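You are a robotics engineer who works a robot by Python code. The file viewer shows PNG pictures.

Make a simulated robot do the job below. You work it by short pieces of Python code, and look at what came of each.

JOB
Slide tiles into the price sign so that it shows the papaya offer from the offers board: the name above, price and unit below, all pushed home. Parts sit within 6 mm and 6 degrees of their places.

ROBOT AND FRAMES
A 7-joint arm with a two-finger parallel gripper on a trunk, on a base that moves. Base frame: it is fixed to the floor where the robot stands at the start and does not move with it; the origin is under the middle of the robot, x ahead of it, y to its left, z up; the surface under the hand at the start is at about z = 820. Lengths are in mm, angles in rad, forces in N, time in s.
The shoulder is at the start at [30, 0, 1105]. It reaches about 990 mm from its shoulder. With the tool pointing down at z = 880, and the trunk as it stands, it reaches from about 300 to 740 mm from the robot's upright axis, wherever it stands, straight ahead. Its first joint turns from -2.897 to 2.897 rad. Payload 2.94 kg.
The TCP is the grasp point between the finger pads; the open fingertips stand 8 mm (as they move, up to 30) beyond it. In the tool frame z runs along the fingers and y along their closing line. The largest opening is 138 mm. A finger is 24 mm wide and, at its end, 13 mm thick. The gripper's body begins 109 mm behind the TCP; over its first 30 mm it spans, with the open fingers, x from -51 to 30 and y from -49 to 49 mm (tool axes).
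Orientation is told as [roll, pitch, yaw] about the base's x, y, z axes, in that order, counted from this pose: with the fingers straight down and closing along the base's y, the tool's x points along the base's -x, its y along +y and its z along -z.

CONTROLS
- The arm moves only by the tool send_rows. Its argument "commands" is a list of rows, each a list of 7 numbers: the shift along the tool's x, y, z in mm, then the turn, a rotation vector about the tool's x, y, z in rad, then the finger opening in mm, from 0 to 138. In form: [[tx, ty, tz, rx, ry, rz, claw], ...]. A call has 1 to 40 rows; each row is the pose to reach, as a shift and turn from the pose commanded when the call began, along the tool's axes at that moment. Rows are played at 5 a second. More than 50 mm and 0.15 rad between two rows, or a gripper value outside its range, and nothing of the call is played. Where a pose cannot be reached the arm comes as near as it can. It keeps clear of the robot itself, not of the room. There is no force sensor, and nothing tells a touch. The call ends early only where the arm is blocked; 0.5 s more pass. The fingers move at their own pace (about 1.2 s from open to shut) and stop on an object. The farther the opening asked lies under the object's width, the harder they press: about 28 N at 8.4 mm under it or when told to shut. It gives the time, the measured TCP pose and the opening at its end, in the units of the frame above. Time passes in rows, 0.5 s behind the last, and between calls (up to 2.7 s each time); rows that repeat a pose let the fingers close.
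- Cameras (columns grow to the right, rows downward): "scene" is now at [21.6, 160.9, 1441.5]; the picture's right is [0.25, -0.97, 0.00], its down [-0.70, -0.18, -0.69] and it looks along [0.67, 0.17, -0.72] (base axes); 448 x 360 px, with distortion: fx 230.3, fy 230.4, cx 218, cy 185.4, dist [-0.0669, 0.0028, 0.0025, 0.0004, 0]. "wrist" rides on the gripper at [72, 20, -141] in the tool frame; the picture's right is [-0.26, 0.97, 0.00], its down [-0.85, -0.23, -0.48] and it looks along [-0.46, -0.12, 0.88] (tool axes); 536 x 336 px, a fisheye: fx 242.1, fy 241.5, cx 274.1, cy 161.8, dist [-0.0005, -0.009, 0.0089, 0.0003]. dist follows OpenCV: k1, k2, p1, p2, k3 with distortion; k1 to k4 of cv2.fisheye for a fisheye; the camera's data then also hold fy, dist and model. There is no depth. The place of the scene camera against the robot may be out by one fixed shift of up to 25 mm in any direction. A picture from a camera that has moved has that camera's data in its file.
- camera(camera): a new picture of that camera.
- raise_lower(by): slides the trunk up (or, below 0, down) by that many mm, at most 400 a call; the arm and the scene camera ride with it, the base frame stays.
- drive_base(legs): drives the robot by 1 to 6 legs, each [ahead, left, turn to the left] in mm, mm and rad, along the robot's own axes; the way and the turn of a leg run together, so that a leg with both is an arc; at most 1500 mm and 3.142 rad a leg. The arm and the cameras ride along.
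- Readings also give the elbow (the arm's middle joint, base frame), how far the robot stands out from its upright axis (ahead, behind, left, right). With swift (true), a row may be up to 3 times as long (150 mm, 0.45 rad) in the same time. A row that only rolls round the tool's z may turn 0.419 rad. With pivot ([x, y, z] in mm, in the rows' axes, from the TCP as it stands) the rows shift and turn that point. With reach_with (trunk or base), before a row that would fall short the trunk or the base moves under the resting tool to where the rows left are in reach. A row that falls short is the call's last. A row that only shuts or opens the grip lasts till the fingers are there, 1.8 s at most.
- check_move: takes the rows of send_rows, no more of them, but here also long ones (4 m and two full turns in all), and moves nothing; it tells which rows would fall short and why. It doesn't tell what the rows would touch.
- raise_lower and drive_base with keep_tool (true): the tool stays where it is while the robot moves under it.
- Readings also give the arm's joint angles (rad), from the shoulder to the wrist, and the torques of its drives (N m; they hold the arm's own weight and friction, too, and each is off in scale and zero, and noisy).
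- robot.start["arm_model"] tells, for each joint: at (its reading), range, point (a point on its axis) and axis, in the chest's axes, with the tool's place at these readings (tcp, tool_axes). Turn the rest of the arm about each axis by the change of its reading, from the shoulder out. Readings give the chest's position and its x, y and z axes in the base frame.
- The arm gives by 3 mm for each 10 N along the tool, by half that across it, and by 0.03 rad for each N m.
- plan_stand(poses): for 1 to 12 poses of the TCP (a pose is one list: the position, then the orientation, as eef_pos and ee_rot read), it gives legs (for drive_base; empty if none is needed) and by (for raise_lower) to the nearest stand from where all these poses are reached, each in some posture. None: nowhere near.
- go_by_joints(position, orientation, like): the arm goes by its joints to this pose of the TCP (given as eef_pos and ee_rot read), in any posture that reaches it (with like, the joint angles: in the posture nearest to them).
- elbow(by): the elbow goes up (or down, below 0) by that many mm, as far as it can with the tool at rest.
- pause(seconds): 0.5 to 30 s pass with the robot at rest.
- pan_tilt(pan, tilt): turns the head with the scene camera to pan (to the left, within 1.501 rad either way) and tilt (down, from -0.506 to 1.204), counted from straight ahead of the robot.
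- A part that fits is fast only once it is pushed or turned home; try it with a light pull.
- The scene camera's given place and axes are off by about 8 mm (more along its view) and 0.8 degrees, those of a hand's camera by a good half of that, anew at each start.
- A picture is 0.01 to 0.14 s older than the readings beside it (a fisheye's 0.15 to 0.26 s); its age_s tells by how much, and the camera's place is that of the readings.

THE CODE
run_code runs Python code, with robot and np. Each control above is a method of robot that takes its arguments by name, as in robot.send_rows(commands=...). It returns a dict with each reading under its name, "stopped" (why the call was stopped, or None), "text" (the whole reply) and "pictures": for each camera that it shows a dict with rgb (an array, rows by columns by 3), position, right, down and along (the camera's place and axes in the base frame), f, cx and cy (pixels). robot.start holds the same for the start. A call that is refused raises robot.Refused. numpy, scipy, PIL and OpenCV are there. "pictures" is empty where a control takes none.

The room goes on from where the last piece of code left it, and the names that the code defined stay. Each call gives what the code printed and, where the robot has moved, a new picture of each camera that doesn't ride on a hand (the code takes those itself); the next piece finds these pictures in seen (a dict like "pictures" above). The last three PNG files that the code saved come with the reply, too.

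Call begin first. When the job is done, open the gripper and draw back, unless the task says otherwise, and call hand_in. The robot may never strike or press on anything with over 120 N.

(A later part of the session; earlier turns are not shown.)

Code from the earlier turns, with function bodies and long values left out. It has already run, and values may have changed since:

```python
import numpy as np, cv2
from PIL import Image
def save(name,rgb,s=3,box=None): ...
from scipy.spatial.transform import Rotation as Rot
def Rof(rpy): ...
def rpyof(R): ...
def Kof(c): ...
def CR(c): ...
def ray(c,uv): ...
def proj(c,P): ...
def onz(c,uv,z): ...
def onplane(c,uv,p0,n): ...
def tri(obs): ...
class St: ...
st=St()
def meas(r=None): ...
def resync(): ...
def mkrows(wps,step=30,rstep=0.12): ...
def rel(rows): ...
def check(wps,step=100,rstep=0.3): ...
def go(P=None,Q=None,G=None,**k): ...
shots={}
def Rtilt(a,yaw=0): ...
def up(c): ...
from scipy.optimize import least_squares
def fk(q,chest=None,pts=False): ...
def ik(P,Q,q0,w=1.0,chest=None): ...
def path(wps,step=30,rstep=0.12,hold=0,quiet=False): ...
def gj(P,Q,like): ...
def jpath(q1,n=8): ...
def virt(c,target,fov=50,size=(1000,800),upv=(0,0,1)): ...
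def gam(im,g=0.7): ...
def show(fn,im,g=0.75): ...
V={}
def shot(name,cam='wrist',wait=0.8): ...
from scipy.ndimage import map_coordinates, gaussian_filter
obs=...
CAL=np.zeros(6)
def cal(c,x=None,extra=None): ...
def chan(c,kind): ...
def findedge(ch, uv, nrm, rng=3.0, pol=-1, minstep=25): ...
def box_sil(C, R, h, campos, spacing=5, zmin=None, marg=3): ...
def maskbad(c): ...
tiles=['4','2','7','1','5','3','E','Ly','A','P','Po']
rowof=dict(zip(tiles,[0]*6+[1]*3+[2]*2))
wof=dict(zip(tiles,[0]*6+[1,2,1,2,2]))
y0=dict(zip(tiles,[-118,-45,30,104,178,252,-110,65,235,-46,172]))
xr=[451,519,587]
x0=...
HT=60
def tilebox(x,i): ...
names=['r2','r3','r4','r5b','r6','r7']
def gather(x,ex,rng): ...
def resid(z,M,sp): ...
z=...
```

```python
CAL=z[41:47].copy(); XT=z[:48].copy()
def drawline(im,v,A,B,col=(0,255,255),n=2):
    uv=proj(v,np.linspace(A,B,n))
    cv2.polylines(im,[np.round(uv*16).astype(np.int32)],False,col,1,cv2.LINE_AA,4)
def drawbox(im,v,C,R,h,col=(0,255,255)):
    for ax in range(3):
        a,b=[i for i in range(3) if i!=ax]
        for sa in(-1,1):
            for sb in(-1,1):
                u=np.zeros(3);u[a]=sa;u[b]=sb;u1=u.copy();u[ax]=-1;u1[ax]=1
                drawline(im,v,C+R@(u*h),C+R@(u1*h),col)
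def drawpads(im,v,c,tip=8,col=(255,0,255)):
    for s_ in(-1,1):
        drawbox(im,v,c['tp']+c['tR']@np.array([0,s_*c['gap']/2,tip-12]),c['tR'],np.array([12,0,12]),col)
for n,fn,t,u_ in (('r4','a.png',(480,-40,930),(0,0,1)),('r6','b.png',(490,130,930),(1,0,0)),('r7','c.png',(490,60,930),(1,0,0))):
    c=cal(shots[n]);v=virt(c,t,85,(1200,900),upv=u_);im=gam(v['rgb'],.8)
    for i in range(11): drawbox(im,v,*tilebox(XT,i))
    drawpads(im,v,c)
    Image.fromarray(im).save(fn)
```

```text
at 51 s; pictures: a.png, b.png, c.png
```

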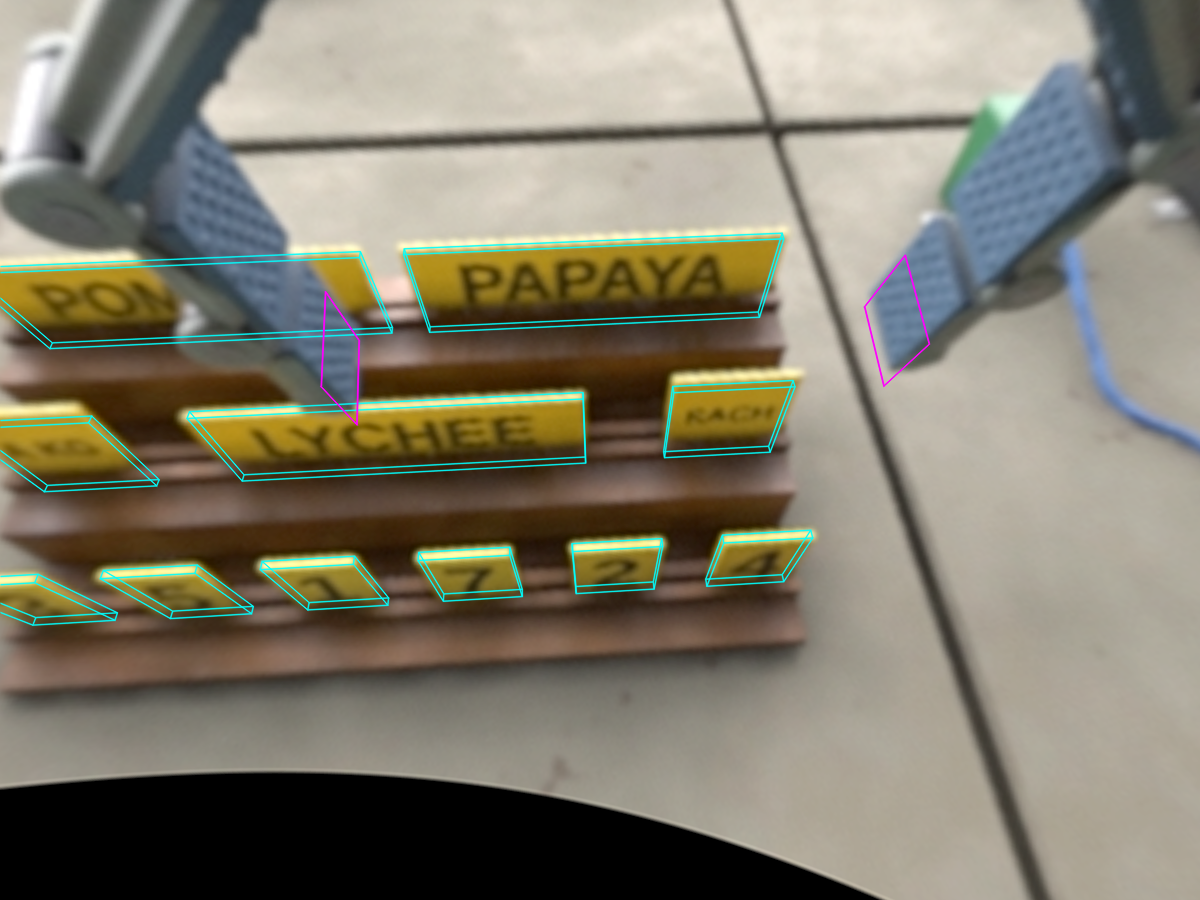

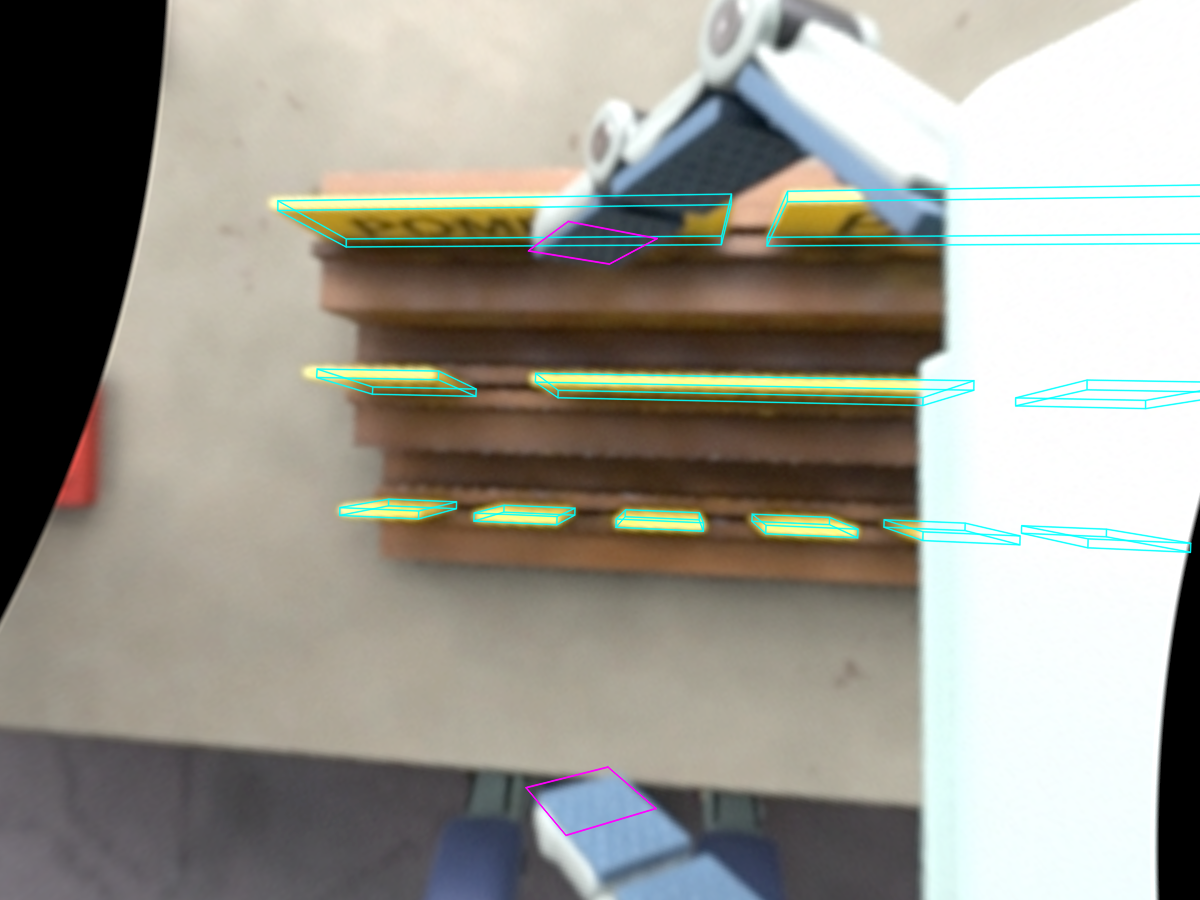

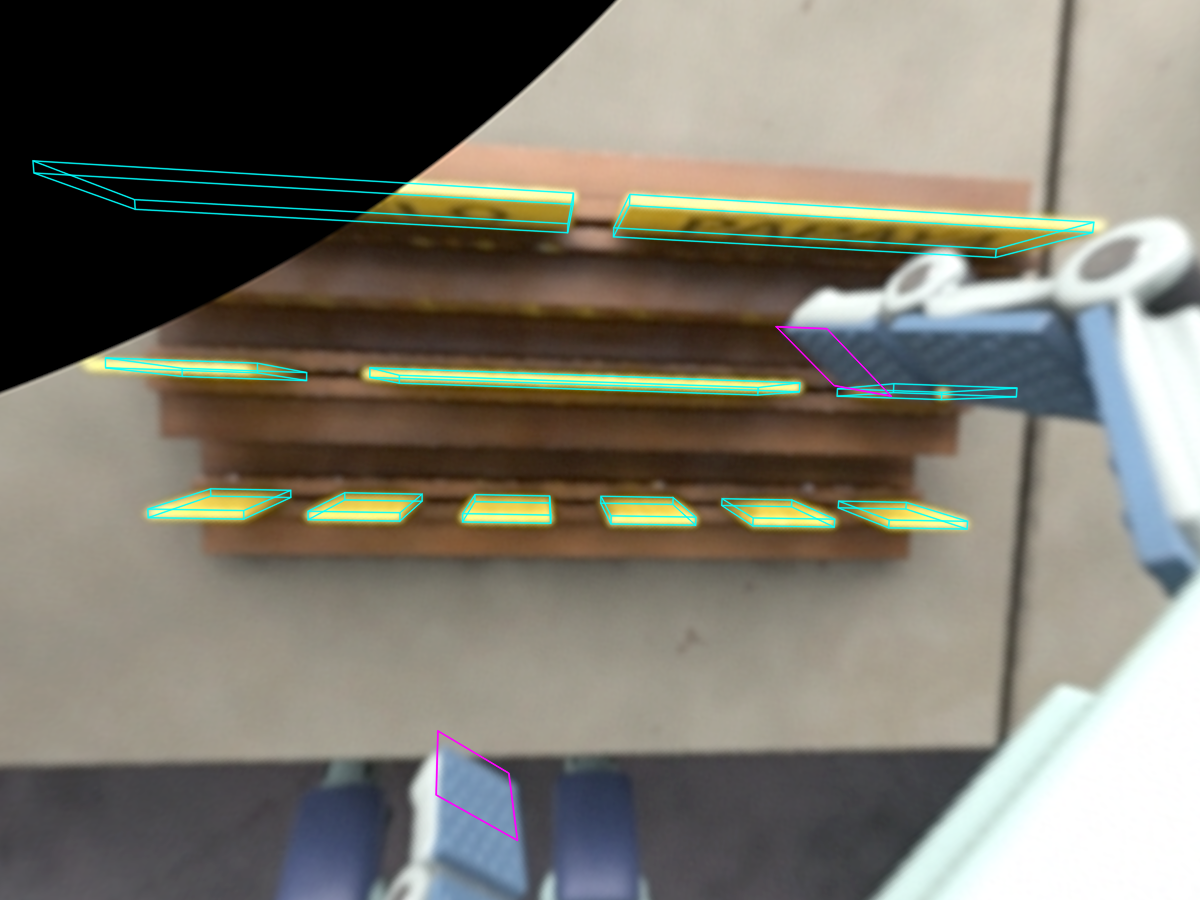

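```python
def tilebox(x,i):
    t=tiles[i];R=Rot.from_euler('ZY',[x[40],x[22+i]],degrees=True).as_matrix()
    top=np.array([x[i],x[11+i],x[33+rowof[t]] if t not in('E','A') else x[48]]);h=np.array([x[39]/2,x[36+wof[t]]/2,HT/2])
    return top-R[:,2]*h[2],R,h
def resid(z,M,sp):
    x=z[:49];ex=z[49:].reshape(-1,6)
    B=[tilebox(x,i) for i in range(11)]
    Cs=np.array([b[0] for b in B]);Rs=np.array([b[1] for b in B]);hs=np.array([b[2] for b in B])
    ii=M[:,1].astype(int);P=Cs[ii]+np.einsum('nij,nj->ni',Rs[ii],M[:,2:5]*hs[ii]);r=np.zeros(len(M))
    for j,n in enumerate(names):
        m=M[:,0]==j;r[m]=((proj(cal(shots[n],x[41:47],ex[j]),P[m])-M[m,5:7])*M[m,7:9]).sum(1)+x[47]
    return np.r_[r,x[41:44]/0.5*.3,x[44:47]/4*.3,x[22:33]/3*.3,x[47],(ex/np.array([.1]*3+[.6]*3)).ravel()*sp]
z=np.r_[XT,930,np.zeros(6*len(names))]
for rng,sp in ((4,20),(2.5,20),(2,1),(2,1)):
    M=gather(z[:49],z[49:].reshape(-1,6),rng)
    s=least_squares(resid,z,args=(M,sp),loss='soft_l1',f_scale=0.4,max_nfev=25);z=s.x
    print(len(M),'med',np.median(np.abs(s.fun[:len(M)])),'cal',z[41:47],'bias',z[47])
print(z[:11],z[11:22],z[22:33],z[33:41],z[48],z[49:].reshape(-1,6),sep='\n')
CAL=z[41:47].copy(); XT=z[:49].copy()
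for n,fn,t,u_ in (('r4','a.png',(480,-40,930),(0,0,1)),('r3','b.png',(490,-40,930),(1,0,0))):
    c=cal(shots[n]);v=virt(c,t,85,(1200,900),upv=u_);im=gam(v['rgb'],.8)
    for i in range(11): drawbox(im,v,*tilebox(XT,i))
    drawpads(im,v,c)
    Image.fromarray(im).save(fn)
```

```text
1387 med 0.21036747727101934 cal [-0.31  0.4   0.09 -3.22  0.59 -9.92] bias 0.5925002927513217
1383 med 0.21041679208929864 cal [-0.32  0.4   0.1  -3.22  0.52 -9.93] bias 0.5628679345698359
1367 med 0.1591888307469982 cal [-0.16  0.48  0.09 -3.69  1.46 -9.56] bias 0.508215817050532
1367 med 0.1610893788217445 cal [-0.13  0.48  0.08 -3.77  1.62 -9.52] bias 0.45609029342498925
[445.62 447.98 450.27 452.57 454.93 457.16 515.89 521.62 526.84 588.44 594.57]
[-119.57  -45.33   29.24  104.22  179.07  253.52 -111.41   63.54  240.72  -47.38  171.61]
[-0.36 -0.41 -0.62 -0.4  -0.15 -1.22  0.08  1.71  0.31 -1.63 -3.15]
[892.71 921.73 958.47  44.25  62.83 196.91   4.33  -1.81]
931.5737862665316
[[ 0.02  0.04  0.02  0.17 -0.25  0.34]
 [-0.01  0.03 -0.05 -0.13  0.07 -0.15]
 [ 0.05 -0.03 -0.01 -0.03 -0.18  0.09]
 [-0.04 -0.    0.03  0.03  0.75 -0.66]
 [-0.01 -0.01 -0.05 -0.05  0.07  0.09]
 [-0.01 -0.01  0.07  0.02 -0.04 -0.02]]
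at 51 s; pictures: a.png, b.png
```

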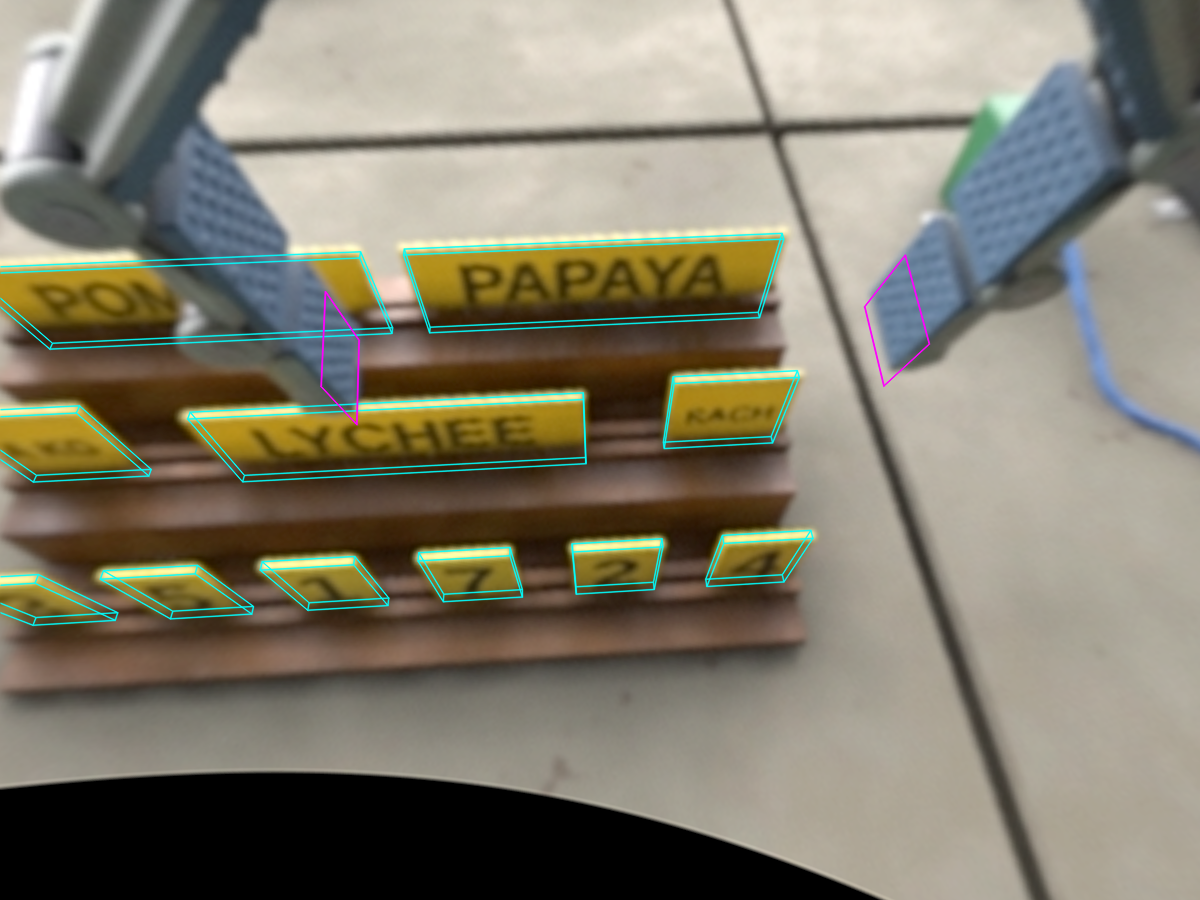

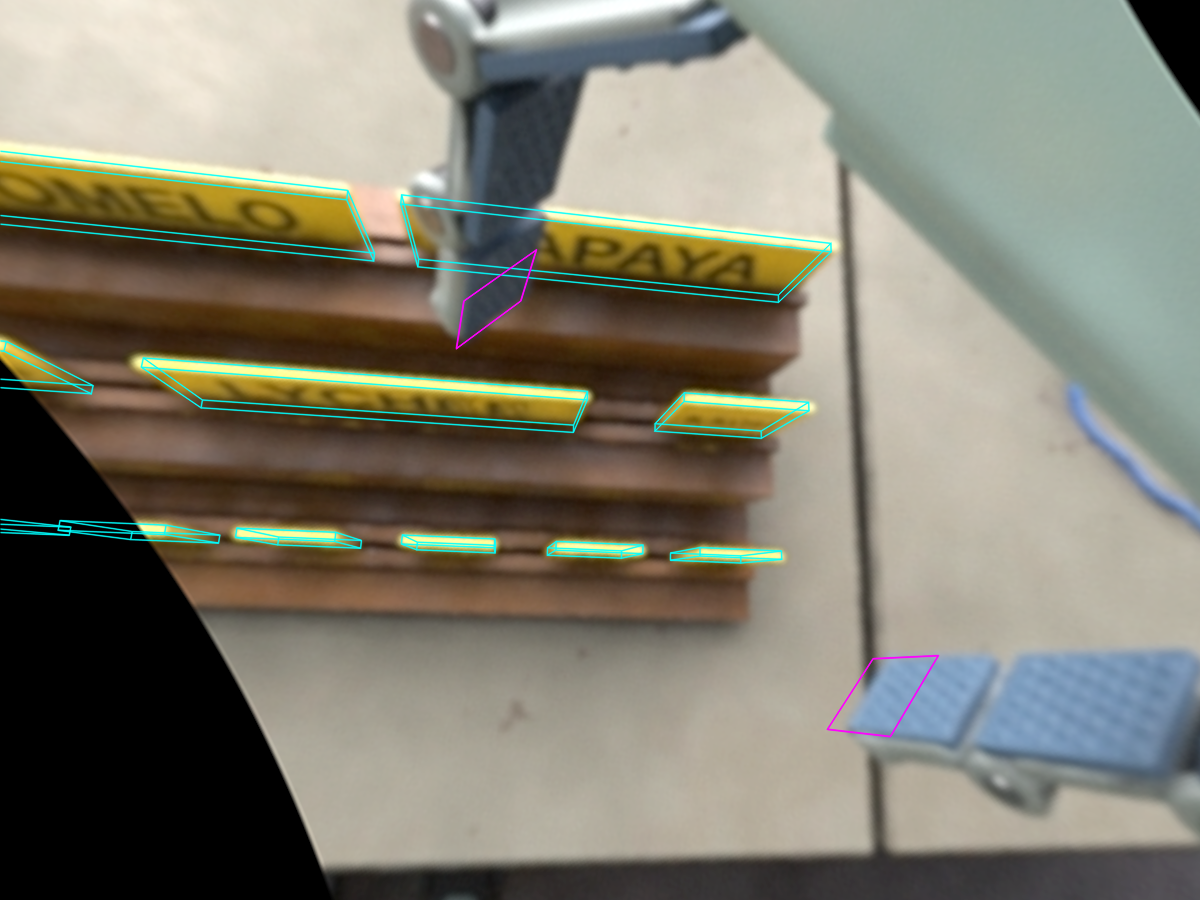

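```python
def Ru(a,yaw=0): return Rtilt(a,yaw)@np.diag([-1.,-1,1])
go([470,150,1150],Rtilt(15,0))
Q=Ru(45,0)
q,e=ik(np.array([480,380,1120]),Q,[0.3,0.4,0.3,1.9,0.8,1.0,-2.0]);print(q,e)
jpath(q,10)
for P in [(448,-75,900),(516,-150,940),(588,-100,965),(500,480,920)]:
    q2,e=ik(np.array(P),Q,q);print(P,q2,e,fk(q2,pts=True)[2][3])
```

```text
t 52.5 pos [ 470.8  148.7 1150.7] err [ 0.8 -1.3  0.7] rerr [ 0.01 -0.11  0.07] gap 138.2 q [-0.52  0.26 -0.88  1.59  0.45  1.48  1.16]
[ 0.25  0.27  0.34  1.8   0.77  1.15 -1.84] 0.0016544309084615078
0.0 tcp [ 470.45  149.66 1150.57] z [-0.    0.26 -0.97] elbow [ 143.02  202.53 1446.3 ] wrist [ 470.99   79.9  1413.47]
0.11 tcp [ 477.92  174.3  1137.11] z [-0.    0.31 -0.95] elbow [ 147.33  197.1  1445.36] wrist [ 478.49   89.68 1395.61]
0.22 tcp [ 483.6   199.66 1125.95] z [-0.    0.37 -0.93] elbow [ 150.95  191.41 1444.54] wrist [ 484.22  100.14 1379.09]
0.33 tcp [ 487.57  225.56 1117.29] z [-0.    0.42 -0.91] elbow [ 153.88  185.5  1443.85] wrist [ 488.25  111.24 1364.1 ]
0.44 tcp [ 489.93  251.76 1111.23] z [-0.    0.47 -0.88] elbow [ 156.08  179.41 1443.3 ] wrist [ 490.64  122.93 1350.78]
0.56 tcp [ 490.76  278.06 1107.84] z [-0.    0.53 -0.85] elbow [ 157.54  173.19 1442.91] wrist [ 491.45  135.15 1339.27]
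0.67 tcp [ 490.14  304.24 1107.11] z [-0.    0.58 -0.82] elbow [ 158.26  166.9  1442.68] wrist [ 490.74  147.83 1329.64]
0.78 tcp [ 488.11  330.08 1108.99] z [-0.    0.62 -0.78] elbow [ 158.23  160.57 1442.61] wrist [ 488.56  160.88 1321.95]
0.89 tcp [ 484.72  355.39 1113.34] z [-0.    0.67 -0.75] elbow [ 157.44  154.26 1442.71] wrist [ 484.97  174.19 1316.2 ]
1.0 tcp [ 480.  380. 1120.] z [ 0.    0.71 -0.71] elbow [ 155.9   148.01 1442.98] wrist [ 480.01  187.68 1312.34]
(448, -75, 900) [ 0.87  0.94  0.1   1.32  0.44  1.49 -2.53] 0.007260346216764353 [ 234.44  -67.68 1287.84]
(516, -150, 940) [ 0.83  1.29  0.1   0.5   0.46  1.92 -2.32] 0.04725092146838394 [ 271.23  -92.99 1172.9 ]
(588, -100, 965) [ 0.76  1.4   0.61  0.24  0.07  1.96 -2.06] 9.335246190145146 [ 304.33  -65.59 1138.75]
(500, 480, 920) [ 0.07  0.69  0.41  1.84  0.9   0.66 -2.08] 0.004469952043797793 [ 284.85  163.44 1361.25]
at 52 s; pictures: scene
```

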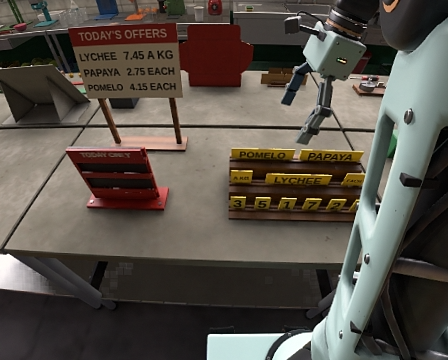

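```python
gj([480,380,1120],Q,q)
go([490,430,1000],Ru(45,0)); shot('m1')
go([490,460,940],Ru(45,0)); shot('m2')
SG=(502,510,940)
V['m1']=virt(cal(shots['m1']),SG,60,(800,1000)); show('a.png',V['m1']['rgb'])
V['m2']=virt(cal(shots['m2']),SG,60,(800,1000)); show('b.png',V['m2']['rgb'])
save('c.png',shots['m2']['rgb'],2)
```

```text
t 56.4 None pos [ 479.3  380.7 1121.2] err [-0.7  0.7  1.2] rerr [-0.19 -0.12 -0.11] q [ 0.2   0.26  0.29  1.8   0.79  1.16 -1.84]
t 57.8 pos [ 489.5  430.8 1001. ] err [-0.5  0.8  1. ] rerr [-0.08  0.08 -0.08] gap 138.2 q [ 0.17  0.49  0.4   1.88  0.84  0.84 -1.98]
t 59.6 pos [489.2 460.8 939.9] err [-0.8  0.8 -0.1] rerr [-0.14  0.04 -0.06] gap 138.2 q [ 0.12  0.63  0.43  1.89  0.88  0.69 -2.06]
at 60 s; pictures: scene, a.png, b.png, c.png
```

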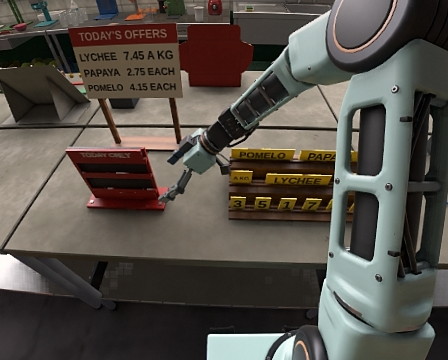

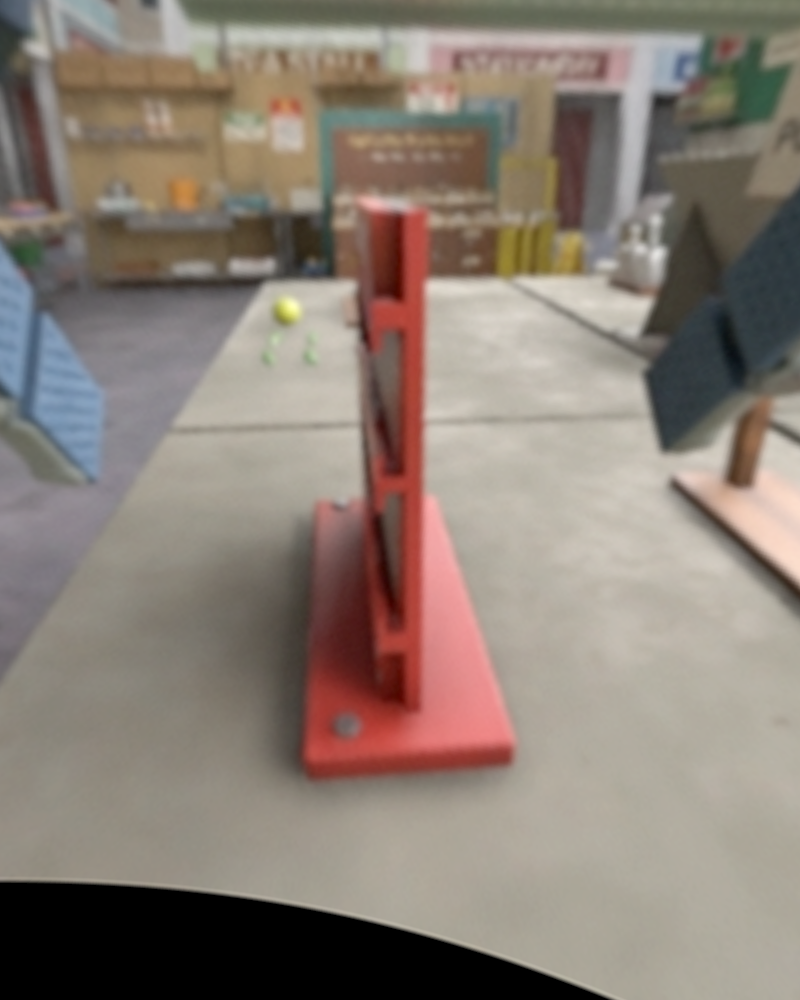

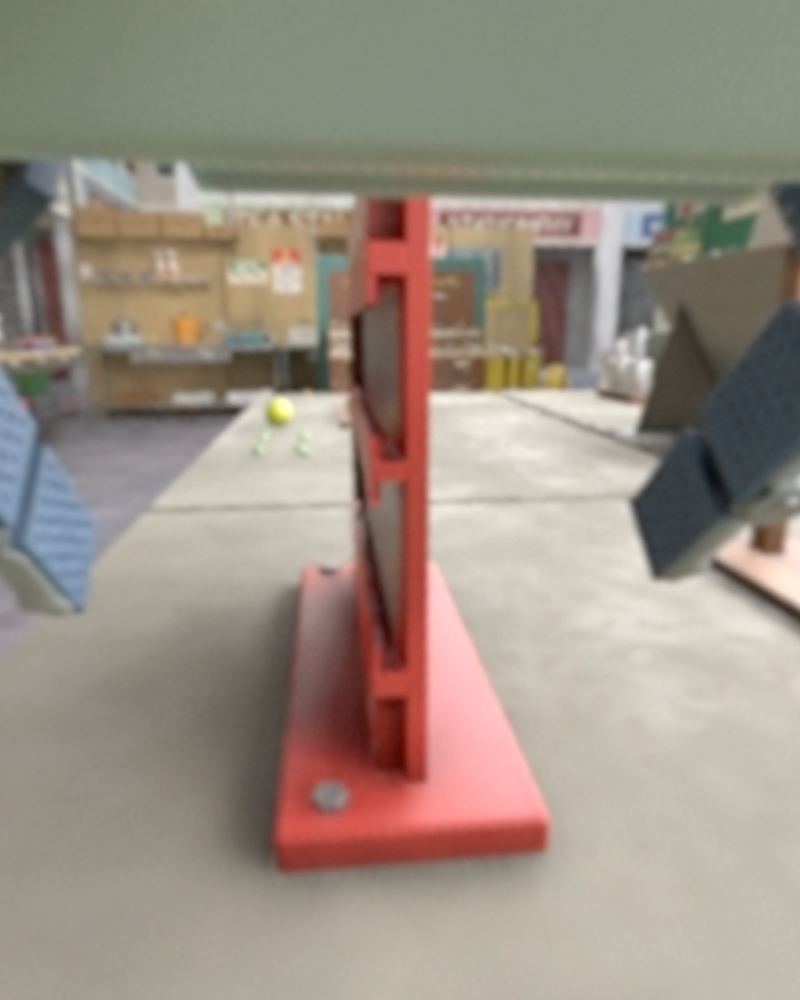

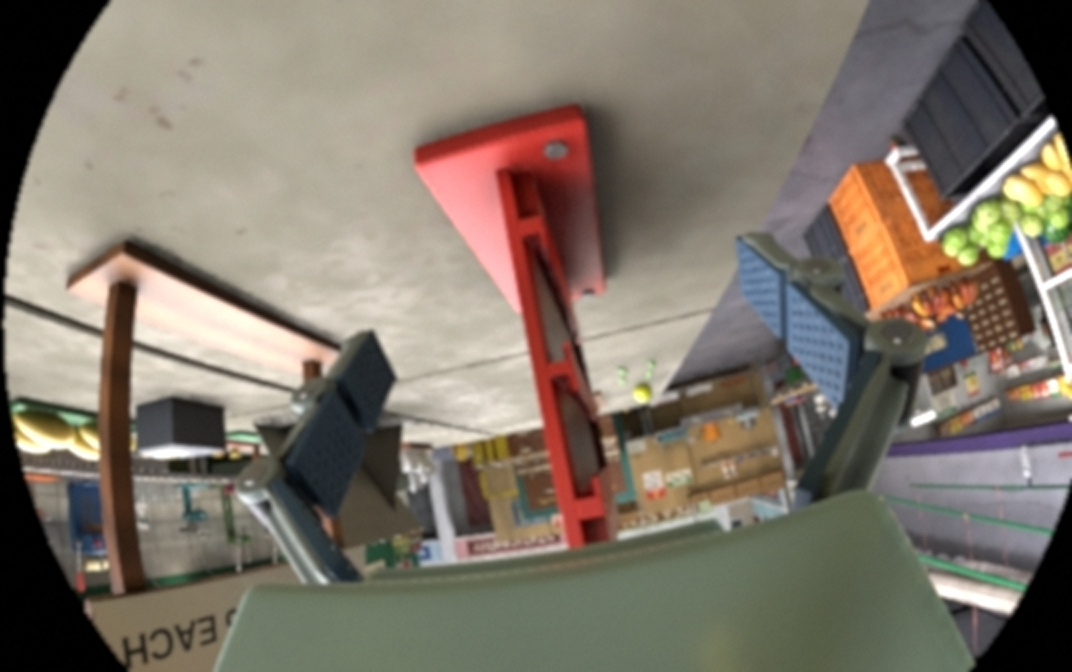

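```python
qn=np.array(st.r['joint angles'])
for P,Q in [((520,505,925),Ru(45,0)),((470,490,960),Ru(35,-30)),((450,540,980),Ru(25,-60)),((430,600,960),Ru(25,-90)),((530,470,960),Ru(40,20))]:
    q2,e=ik(np.array(P),Q,qn);print(P,q2,round(e,1),fk(q2,pts=True)[2][3], 'cam',np.array(P)+Q@[72,20,-141]); qn=q2
go([520,500,925],Ru(45,0)); shot('m3')
V['m3']=virt(cal(shots['m3']),(502,510,925),60,(800,1100)); show('a.png',V['m3']['rgb'])
```

```text
(520, 505, 925) [ 0.02  0.73  0.41  1.74  0.85  0.67 -1.98] 0.0 [ 295.42  177.52 1351.81] cam [500.   354.39 973.79]
(470, 490, 960) [-0.25  0.37  0.26  2.1   0.95  0.28 -1.44] 0.0 [ 183.7   216.12 1429.86] cam [ 382.75  378.88 1034.2 ]
(450, 540, 980) [-1.33  0.45 -0.68  1.92  0.4   0.46 -0.08] 0.0 [  94.53  337.24 1419.03] cam [ 331.88  494.9  1077.36]
(430, 600, 960) [-1.64  0.78 -0.96  1.67  0.41  0.71  0.66] 0.0 [  38.86  435.58 1349.18] cam [ 305.16  620.   1057.36]
(530, 470, 960) [-0.45  0.78 -0.33  1.44  0.97  1.29 -2.18] 0.0 [ 283.5   279.31 1339.16] cam [ 561.07  326.16 1021.73]
t 61.2 pos [520.5 498.6 924.4] err [ 0.5 -1.4 -0.6] rerr [-0.19  0.2   0.16] gap 138.2 q [ 0.01  0.73  0.39  1.74  0.85  0.68 -1.99]
at 62 s; pictures: scene, a.png
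```

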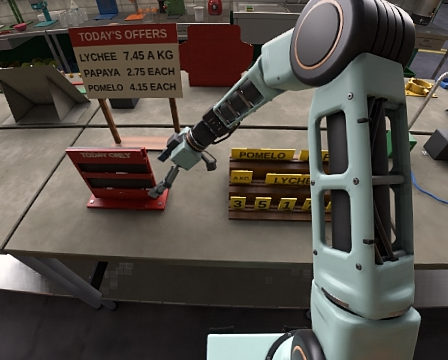

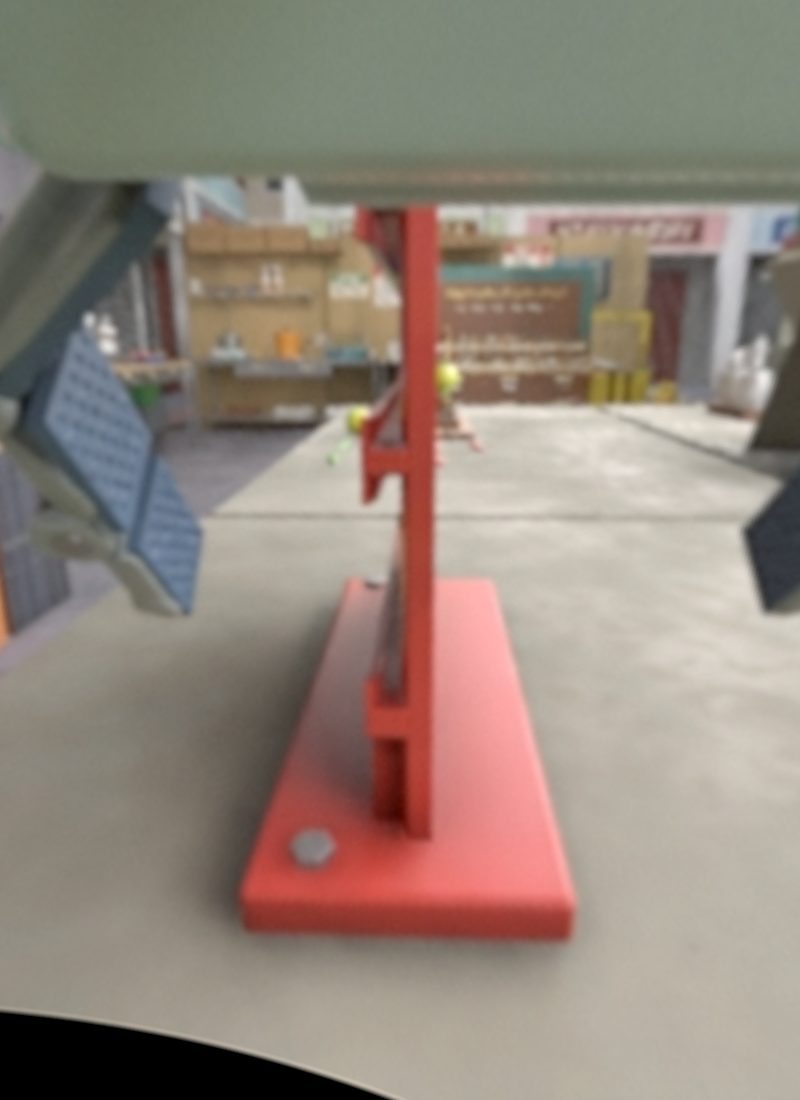

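```python
go([505,505,925],Ru(45,0)); shot('m4')
go([505,500,900],Ru(40,0)); shot('m5')
go([480,480,930],Ru(38,-15)); shot('m6')
go([465,485,950],Ru(30,-32)); shot('m7')
for k,fn in zip(('m4','m6','m7'),'abc'):
    V[k]=virt(cal(shots[k]),(502,510,925),50,(800,1200)); show(fn+'.png',V[k]['rgb'])
```

```text
t 62.5 pos [504.2 503.5 924.9] err [-0.8 -1.5 -0.1] rerr [-0.19  0.   -0.16] gap 138.2 q [ 0.02  0.7   0.42  1.8   0.88  0.64 -2.01]
t 64.1 pos [504.2 497.9 898.9] err [-0.8 -2.1 -1.1] rerr [0.11 0.13 0.01] gap 138.2 q [-0.04  0.72  0.36  1.78  0.81  0.61 -1.94]
t 66.1 pos [479.2 478.3 929. ] err [-0.8 -1.7 -1. ] rerr [-0.04 -0.08 -0.24] gap 138.2 q [-0.01  0.52  0.41  2.03  0.99  0.4  -1.86]
t 68.0 pos [465.4 482.3 951.7] err [ 0.4 -2.7  1.7] rerr [0.24 0.02 0.07] gap 138.2 q [-0.42  0.36  0.09  2.07  0.74  0.33 -1.18]
at 69 s; pictures: scene, a.png, b.png, c.png
```

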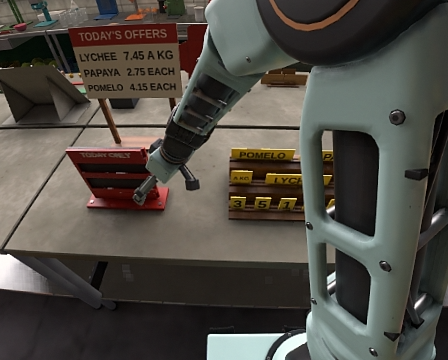

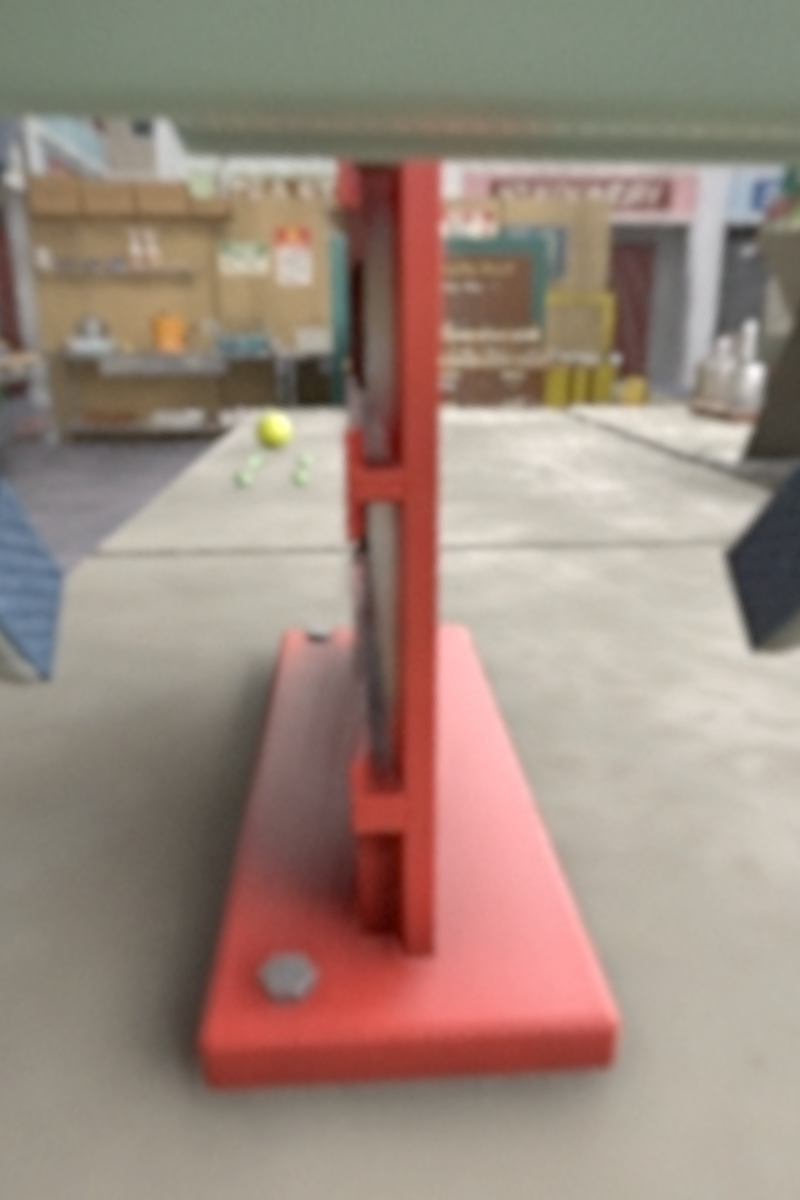

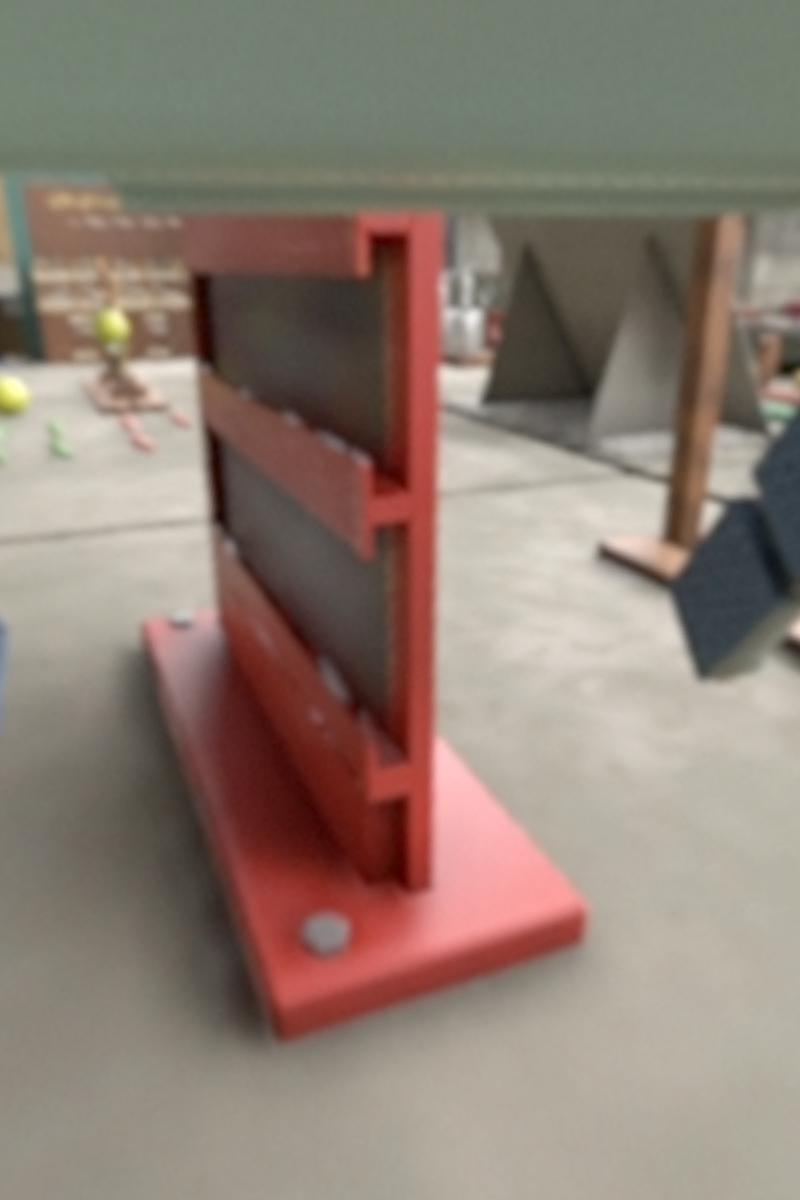

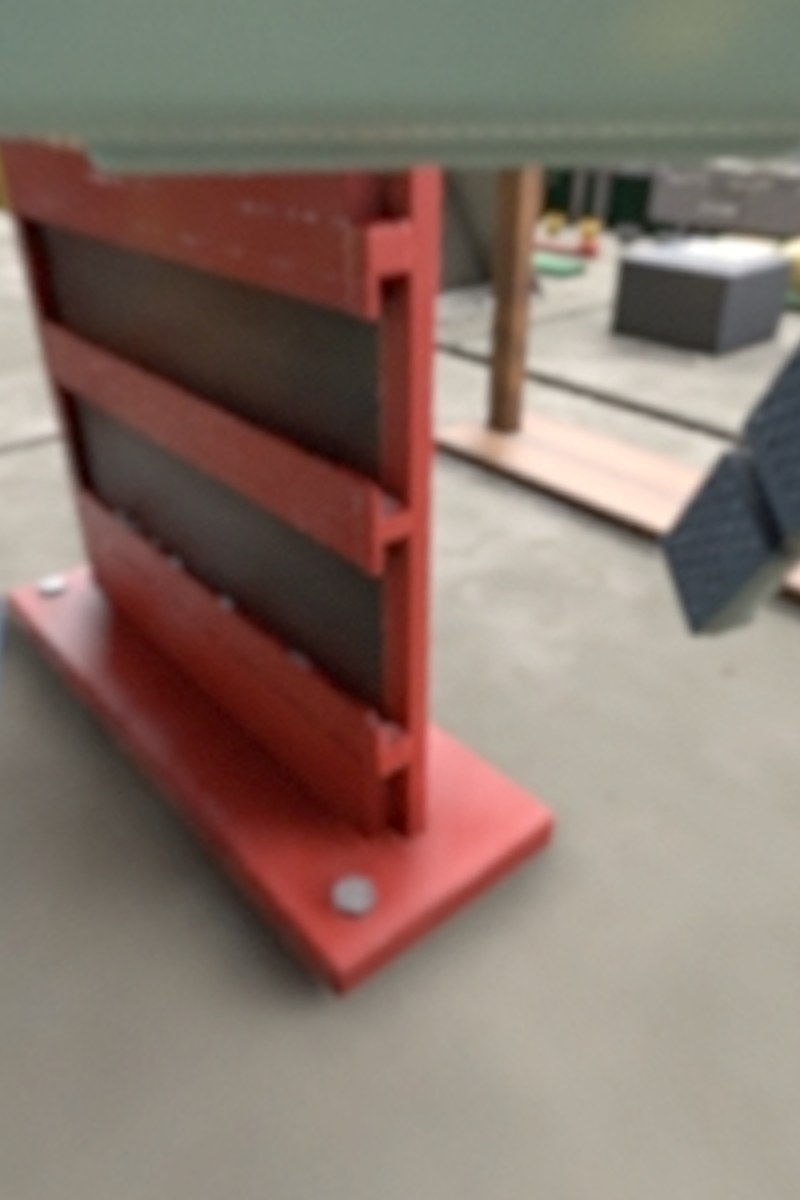

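```python
obs={'plateBotBack':dict(m4=(434,952),m6=(430,886),m7=(423,831),m3=(431,837),m2=(425,778)),
'plateBotFront':dict(m4=(403,953),m6=(404,890),m7=(406,838),m3=(406,838),m2=(405,780)),
'screw':dict(m4=(287,975),m6=(325,932),m7=(352,893),m3=(312,848),m2=(329,796),m1=(346,725)),
'screw2':dict(m4=(318,635),m6=(181,617),m7=(51,585),m3=(372,584),m2=(327,570),m1=(340,504)),
'baseFRb':dict(m4=(206,1088),m6=(282,1038),m7=(342,995),m3=(246,933),m2=(279,868),m1=(307,779)),
'baseBRb':dict(m4=(614,1064),m6=(584,937),m7=(551,836),m3=(572,940),m2=(548,849),m1=(513,764)),
'baseFLt':dict(m4=(283,631),m6=(141,623),m7=(5,598),m3=(348,581),m2=(304,567),m1=(316,501)),
'baseBLt':dict(m4=(468,627),m3=(494,581),m2=(434,563),m1=(435,498)),
'midrail':dict(m4=(385,484),m6=(392,508),m7=(396,529),m3=(391,461),m2=(392,470),m1=(393,485)),
'lowrail':dict(m4=(385,812),m6=(390,781),m7=(397,757),m3=(392,722),m2=(392,684),m1=(393,642)),
'toprail':dict(m7=(396,248),m2=(391,258),m1=(391,316)),
'winUL_top':dict(m6=(195,273),m7=(22,217)),'winUL_bot':dict(m6=(202,368),m7=(44,318)),
'winLL_top':dict(m6=(208,425),m7=(58,384)),'winLL_bot':dict(m6=(219,527),m7=(79,484)),
'blackU':dict(m6=(386,300),m7=(381,345)),
}
TP={}
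for k,d in obs.items():
    P,e=tri([(V[n],uv) for n,uv in d.items()]); TP[k]=P; print(k,P,np.abs(e).max())
```

```text
plateBotBack [510.23 508.   838.34] 5.3
plateBotFront [503.19 508.79 838.19] 3.6
screw [476.82 502.12 839.39] 4.4
screw2 [483.96 730.78 837.58] 2.7
baseFRb [459.98 486.79 825.68] 5.4
baseBRb [547.76 485.64 824.4 ] 4.9
baseFLt [467.2  744.28 834.05] 4.2
baseBLt [554.21 722.12 841.93] 2.1
midrail [499.   507.38 948.79] 4.7
lowrail [498.77 507.82 876.08] 4.5
toprail [ 498.62  506.87 1011.15] 3.0
winUL_top [502.05 717.58 995.31] 1.5
winUL_bot [503.2  722.13 957.17] 0.6
winLL_top [502.49 718.77 932.3 ] 1.3
winLL_bot [507.22 733.61 880.99] 0.1
blackU [498.28 510.88 992.2 ] 5.1
at 69 s; pictures: none, as the robot has not moved
```

```python
def ortho(c,O,ex,ey,xr,yr,s=8):
    # image of plane O+a*ex+b*ey ; a to the right, b up
    a=np.arange(xr[0],xr[1],1/s);b=np.arange(yr[1],yr[0],-1/s)
    A,B=np.meshgrid(a,b);P=np.array(O)+A.reshape(-1,1)*np.array(ex)+B.reshape(-1,1)*np.array(ey)
    m=proj(c,P).reshape(len(b),len(a),2).astype(np.float32)
    return cv2.remap(c['rgb'],m[...,0],m[...,1],cv2.INTER_CUBIC)
def ticks(im,xr,yr,s,dx=5,dy=5,lab=10,full=False):
    im=im.copy()
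    for a in np.arange(np.ceil(xr[0]/dx)*dx,xr[1],dx):
        u=int(round((a-xr[0])*s))
        for v0 in ([0,im.shape[0]-10]): cv2.line(im,(u,v0),(u,v0+10),(0,255,255),1)
        if a%lab==0: cv2.putText(im,str(int(a)),(u-12,22),0,0.4,(255,255,0),1)
    for b in np.arange(np.ceil(yr[0]/dy)*dy,yr[1],dy):
        v=int(round((yr[1]-b)*s));cv2.line(im,(0,v),(10,v),(0,255,255),1)
        if b%lab==0: cv2.putText(im,str(int(b)),(11,v+4),0,0.4,(255,255,0),1)
        if full:
            for a in np.arange(np.ceil(xr[0]/dx)*dx,xr[1],dx): im[min(v,im.shape[0]-1),int(round((a-xr[0])*s))]=(0,255,255)
    return im
xr_=(485,517);yr_=(862,1025)
ims=[ticks(gam(ortho(cal(shots[k]),(0,508,0),(1,0,0),(0,0,1),xr_,yr_,7),.8),xr_,yr_,7,full=True) for k in ('m1','m2','m3','m4','m5','m6','m7')]
Image.fromarray(np.hstack(ims)).save('a.png')
```

```text
at 69 s; pictures: a.png
```

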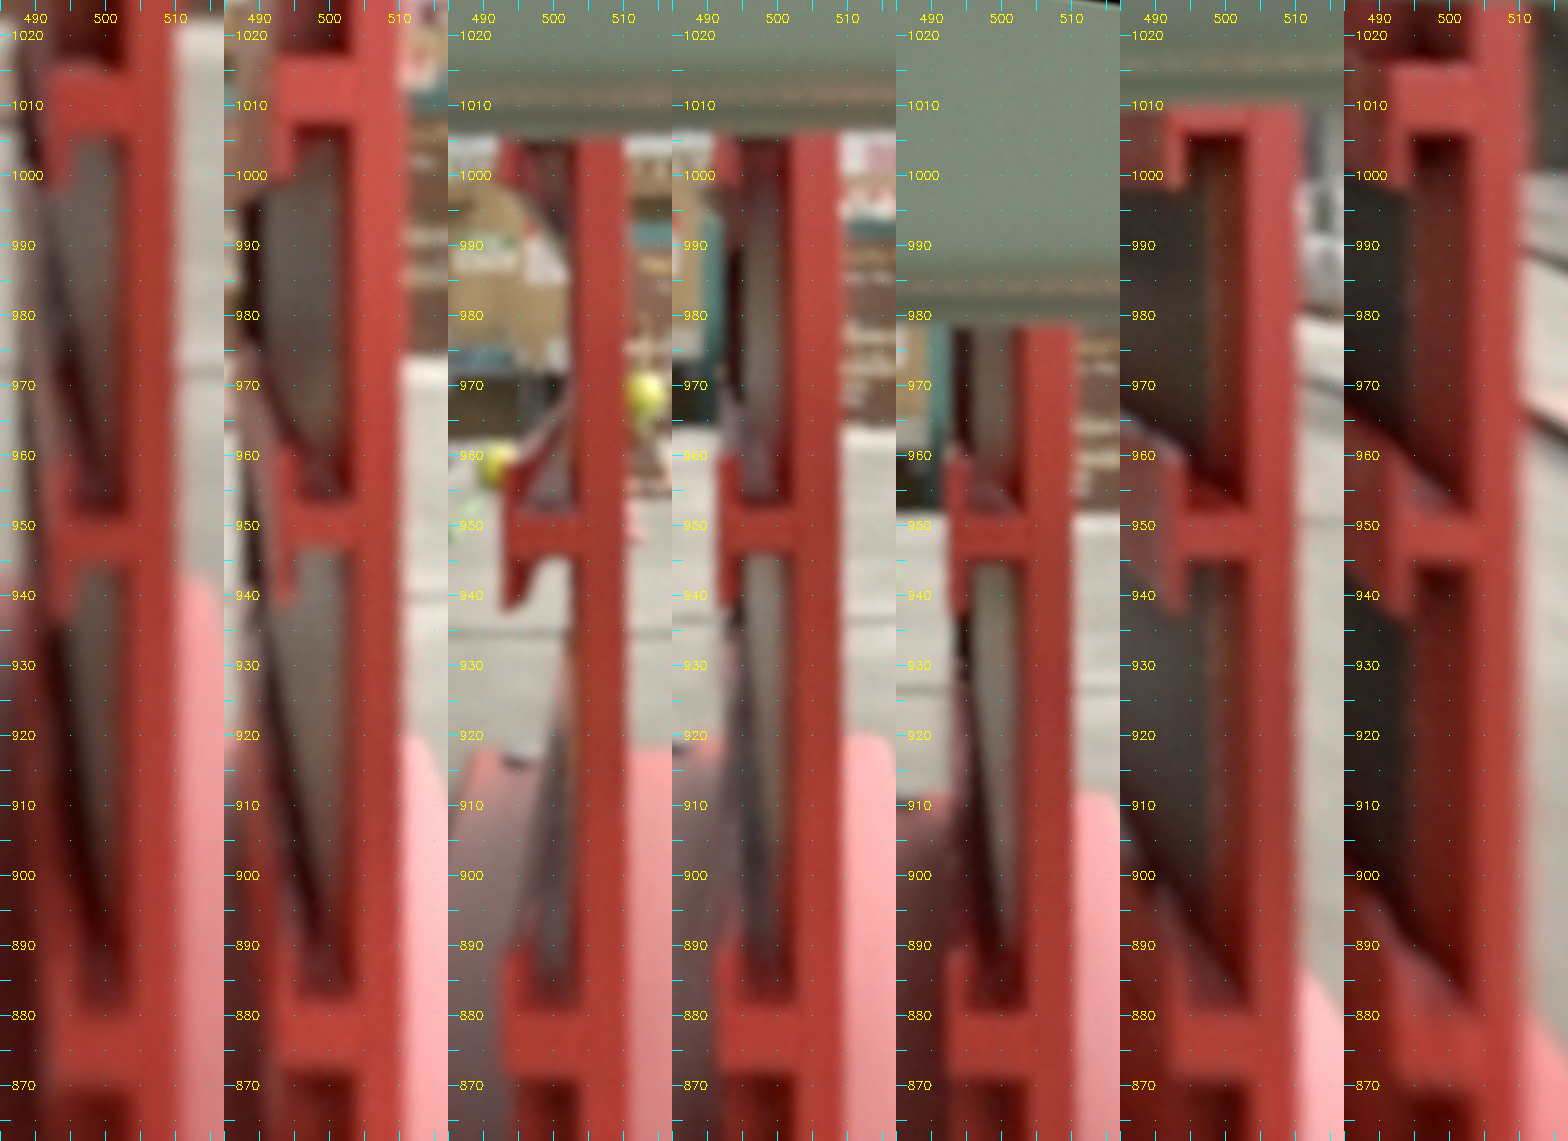

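```python
go([480,440,960],Ru(38,-15))
go([490,400,1000],Ru(40,-1.8))
ims=[]
for g in (40,24,6,0):
    go(G=float(g)); c=shot('g%d'%g); print(c['gap'])
Tc=[];Rc=[]
for k,c in shots.items():
    if 'q' in c: Tc.append(c['tR'].T@(c['position']-c['tp'])); Rc.append(Rot.from_matrix(c['tR'].T@CR(c)).as_rotvec())
Tc=np.array(Tc);Rc=np.array(Rc);print(Tc.mean(0),Tc.std(0),Rc.mean(0)*57.3,Rc.std(0)*57.3)
MT=Tc.mean(0);MR=Rot.from_rotvec(Rc.mean(0)).as_matrix()
def toolcam(c):
    d=dict(c);d['position']=MT.copy();d['right'],d['down'],d['along']=MR.T;return cal(d)
TC=toolcam(c);print(TC['position'])
ims=[]
for g in (40,24,6,0):
    c=toolcam(shots['g%d'%g]);v=virt(c,(0,0,10),40,(600,600),upv=(-1,0,0));im=gam(v['rgb'],.8)
    for tip in (0,10,20,30):
        for s_ in(-1,1): drawline(im,v,np.array([-12,s_*c['gap']/2,tip]),np.array([12,s_*c['gap']/2,tip]),(255,0,255))
    for s_ in(-1,1):
        for x_ in(-12,12): drawline(im,v,np.array([x_,s_*c['gap']/2,-20]),np.array([x_,s_*c['gap']/2,30]),(0,255,255))
    ims.append(im)
Image.fromarray(np.vstack([np.hstack(ims[:2]),np.hstack(ims[2:])])).save('a.png')
```

```text
t 69.8 pos [480.3 438.3 961.1] err [ 0.3 -1.7  1.1] rerr [ 0.21 -0.06  0.29] gap 138.2 q [ 0.    0.42  0.31  2.05  0.96  0.55 -1.86]
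t 70.7 pos [ 490.9  399.4 1000.6] err [ 0.9 -0.6  0.6] rerr [-0.18  0.05  0.13] gap 137.7 q [ 0.09  0.43  0.27  1.89  0.79  0.87 -1.93]
t 71.9 pos [ 490.8  399.6 1000.5] err [ 0.8 -0.4  0.5] rerr [-0.18  0.05  0.13] gap 40.6 q [ 0.09  0.43  0.27  1.89  0.79  0.87 -1.93]
40.6
t 73.3 pos [ 490.8  399.6 1000.5] err [ 0.8 -0.4  0.5] rerr [-0.18  0.05  0.13] gap 24.5 q [ 0.09  0.43  0.27  1.89  0.79  0.87 -1.93]
24.5
t 74.9 pos [ 490.8  399.6 1000.5] err [ 0.8 -0.4  0.5] rerr [-0.18  0.05  0.13] gap 6.9 q [ 0.09  0.43  0.27  1.89  0.79  0.87 -1.93]
6.9
t 76.3 pos [ 490.8  399.6 1000.5] err [ 0.8 -0.4  0.5] rerr [-0.18  0.05  0.13] gap 0.2 q [ 0.09  0.43  0.27  1.89  0.79  0.87 -1.93]
0.2
[  72.35   19.73 -141.4 ] [0.74 0.81 0.61] [-19.85 -26.06 102.75] [0.08 0.06 0.1 ]
[  76.34   16.92 -150.55]
at 77 s; pictures: scene, a.png
```

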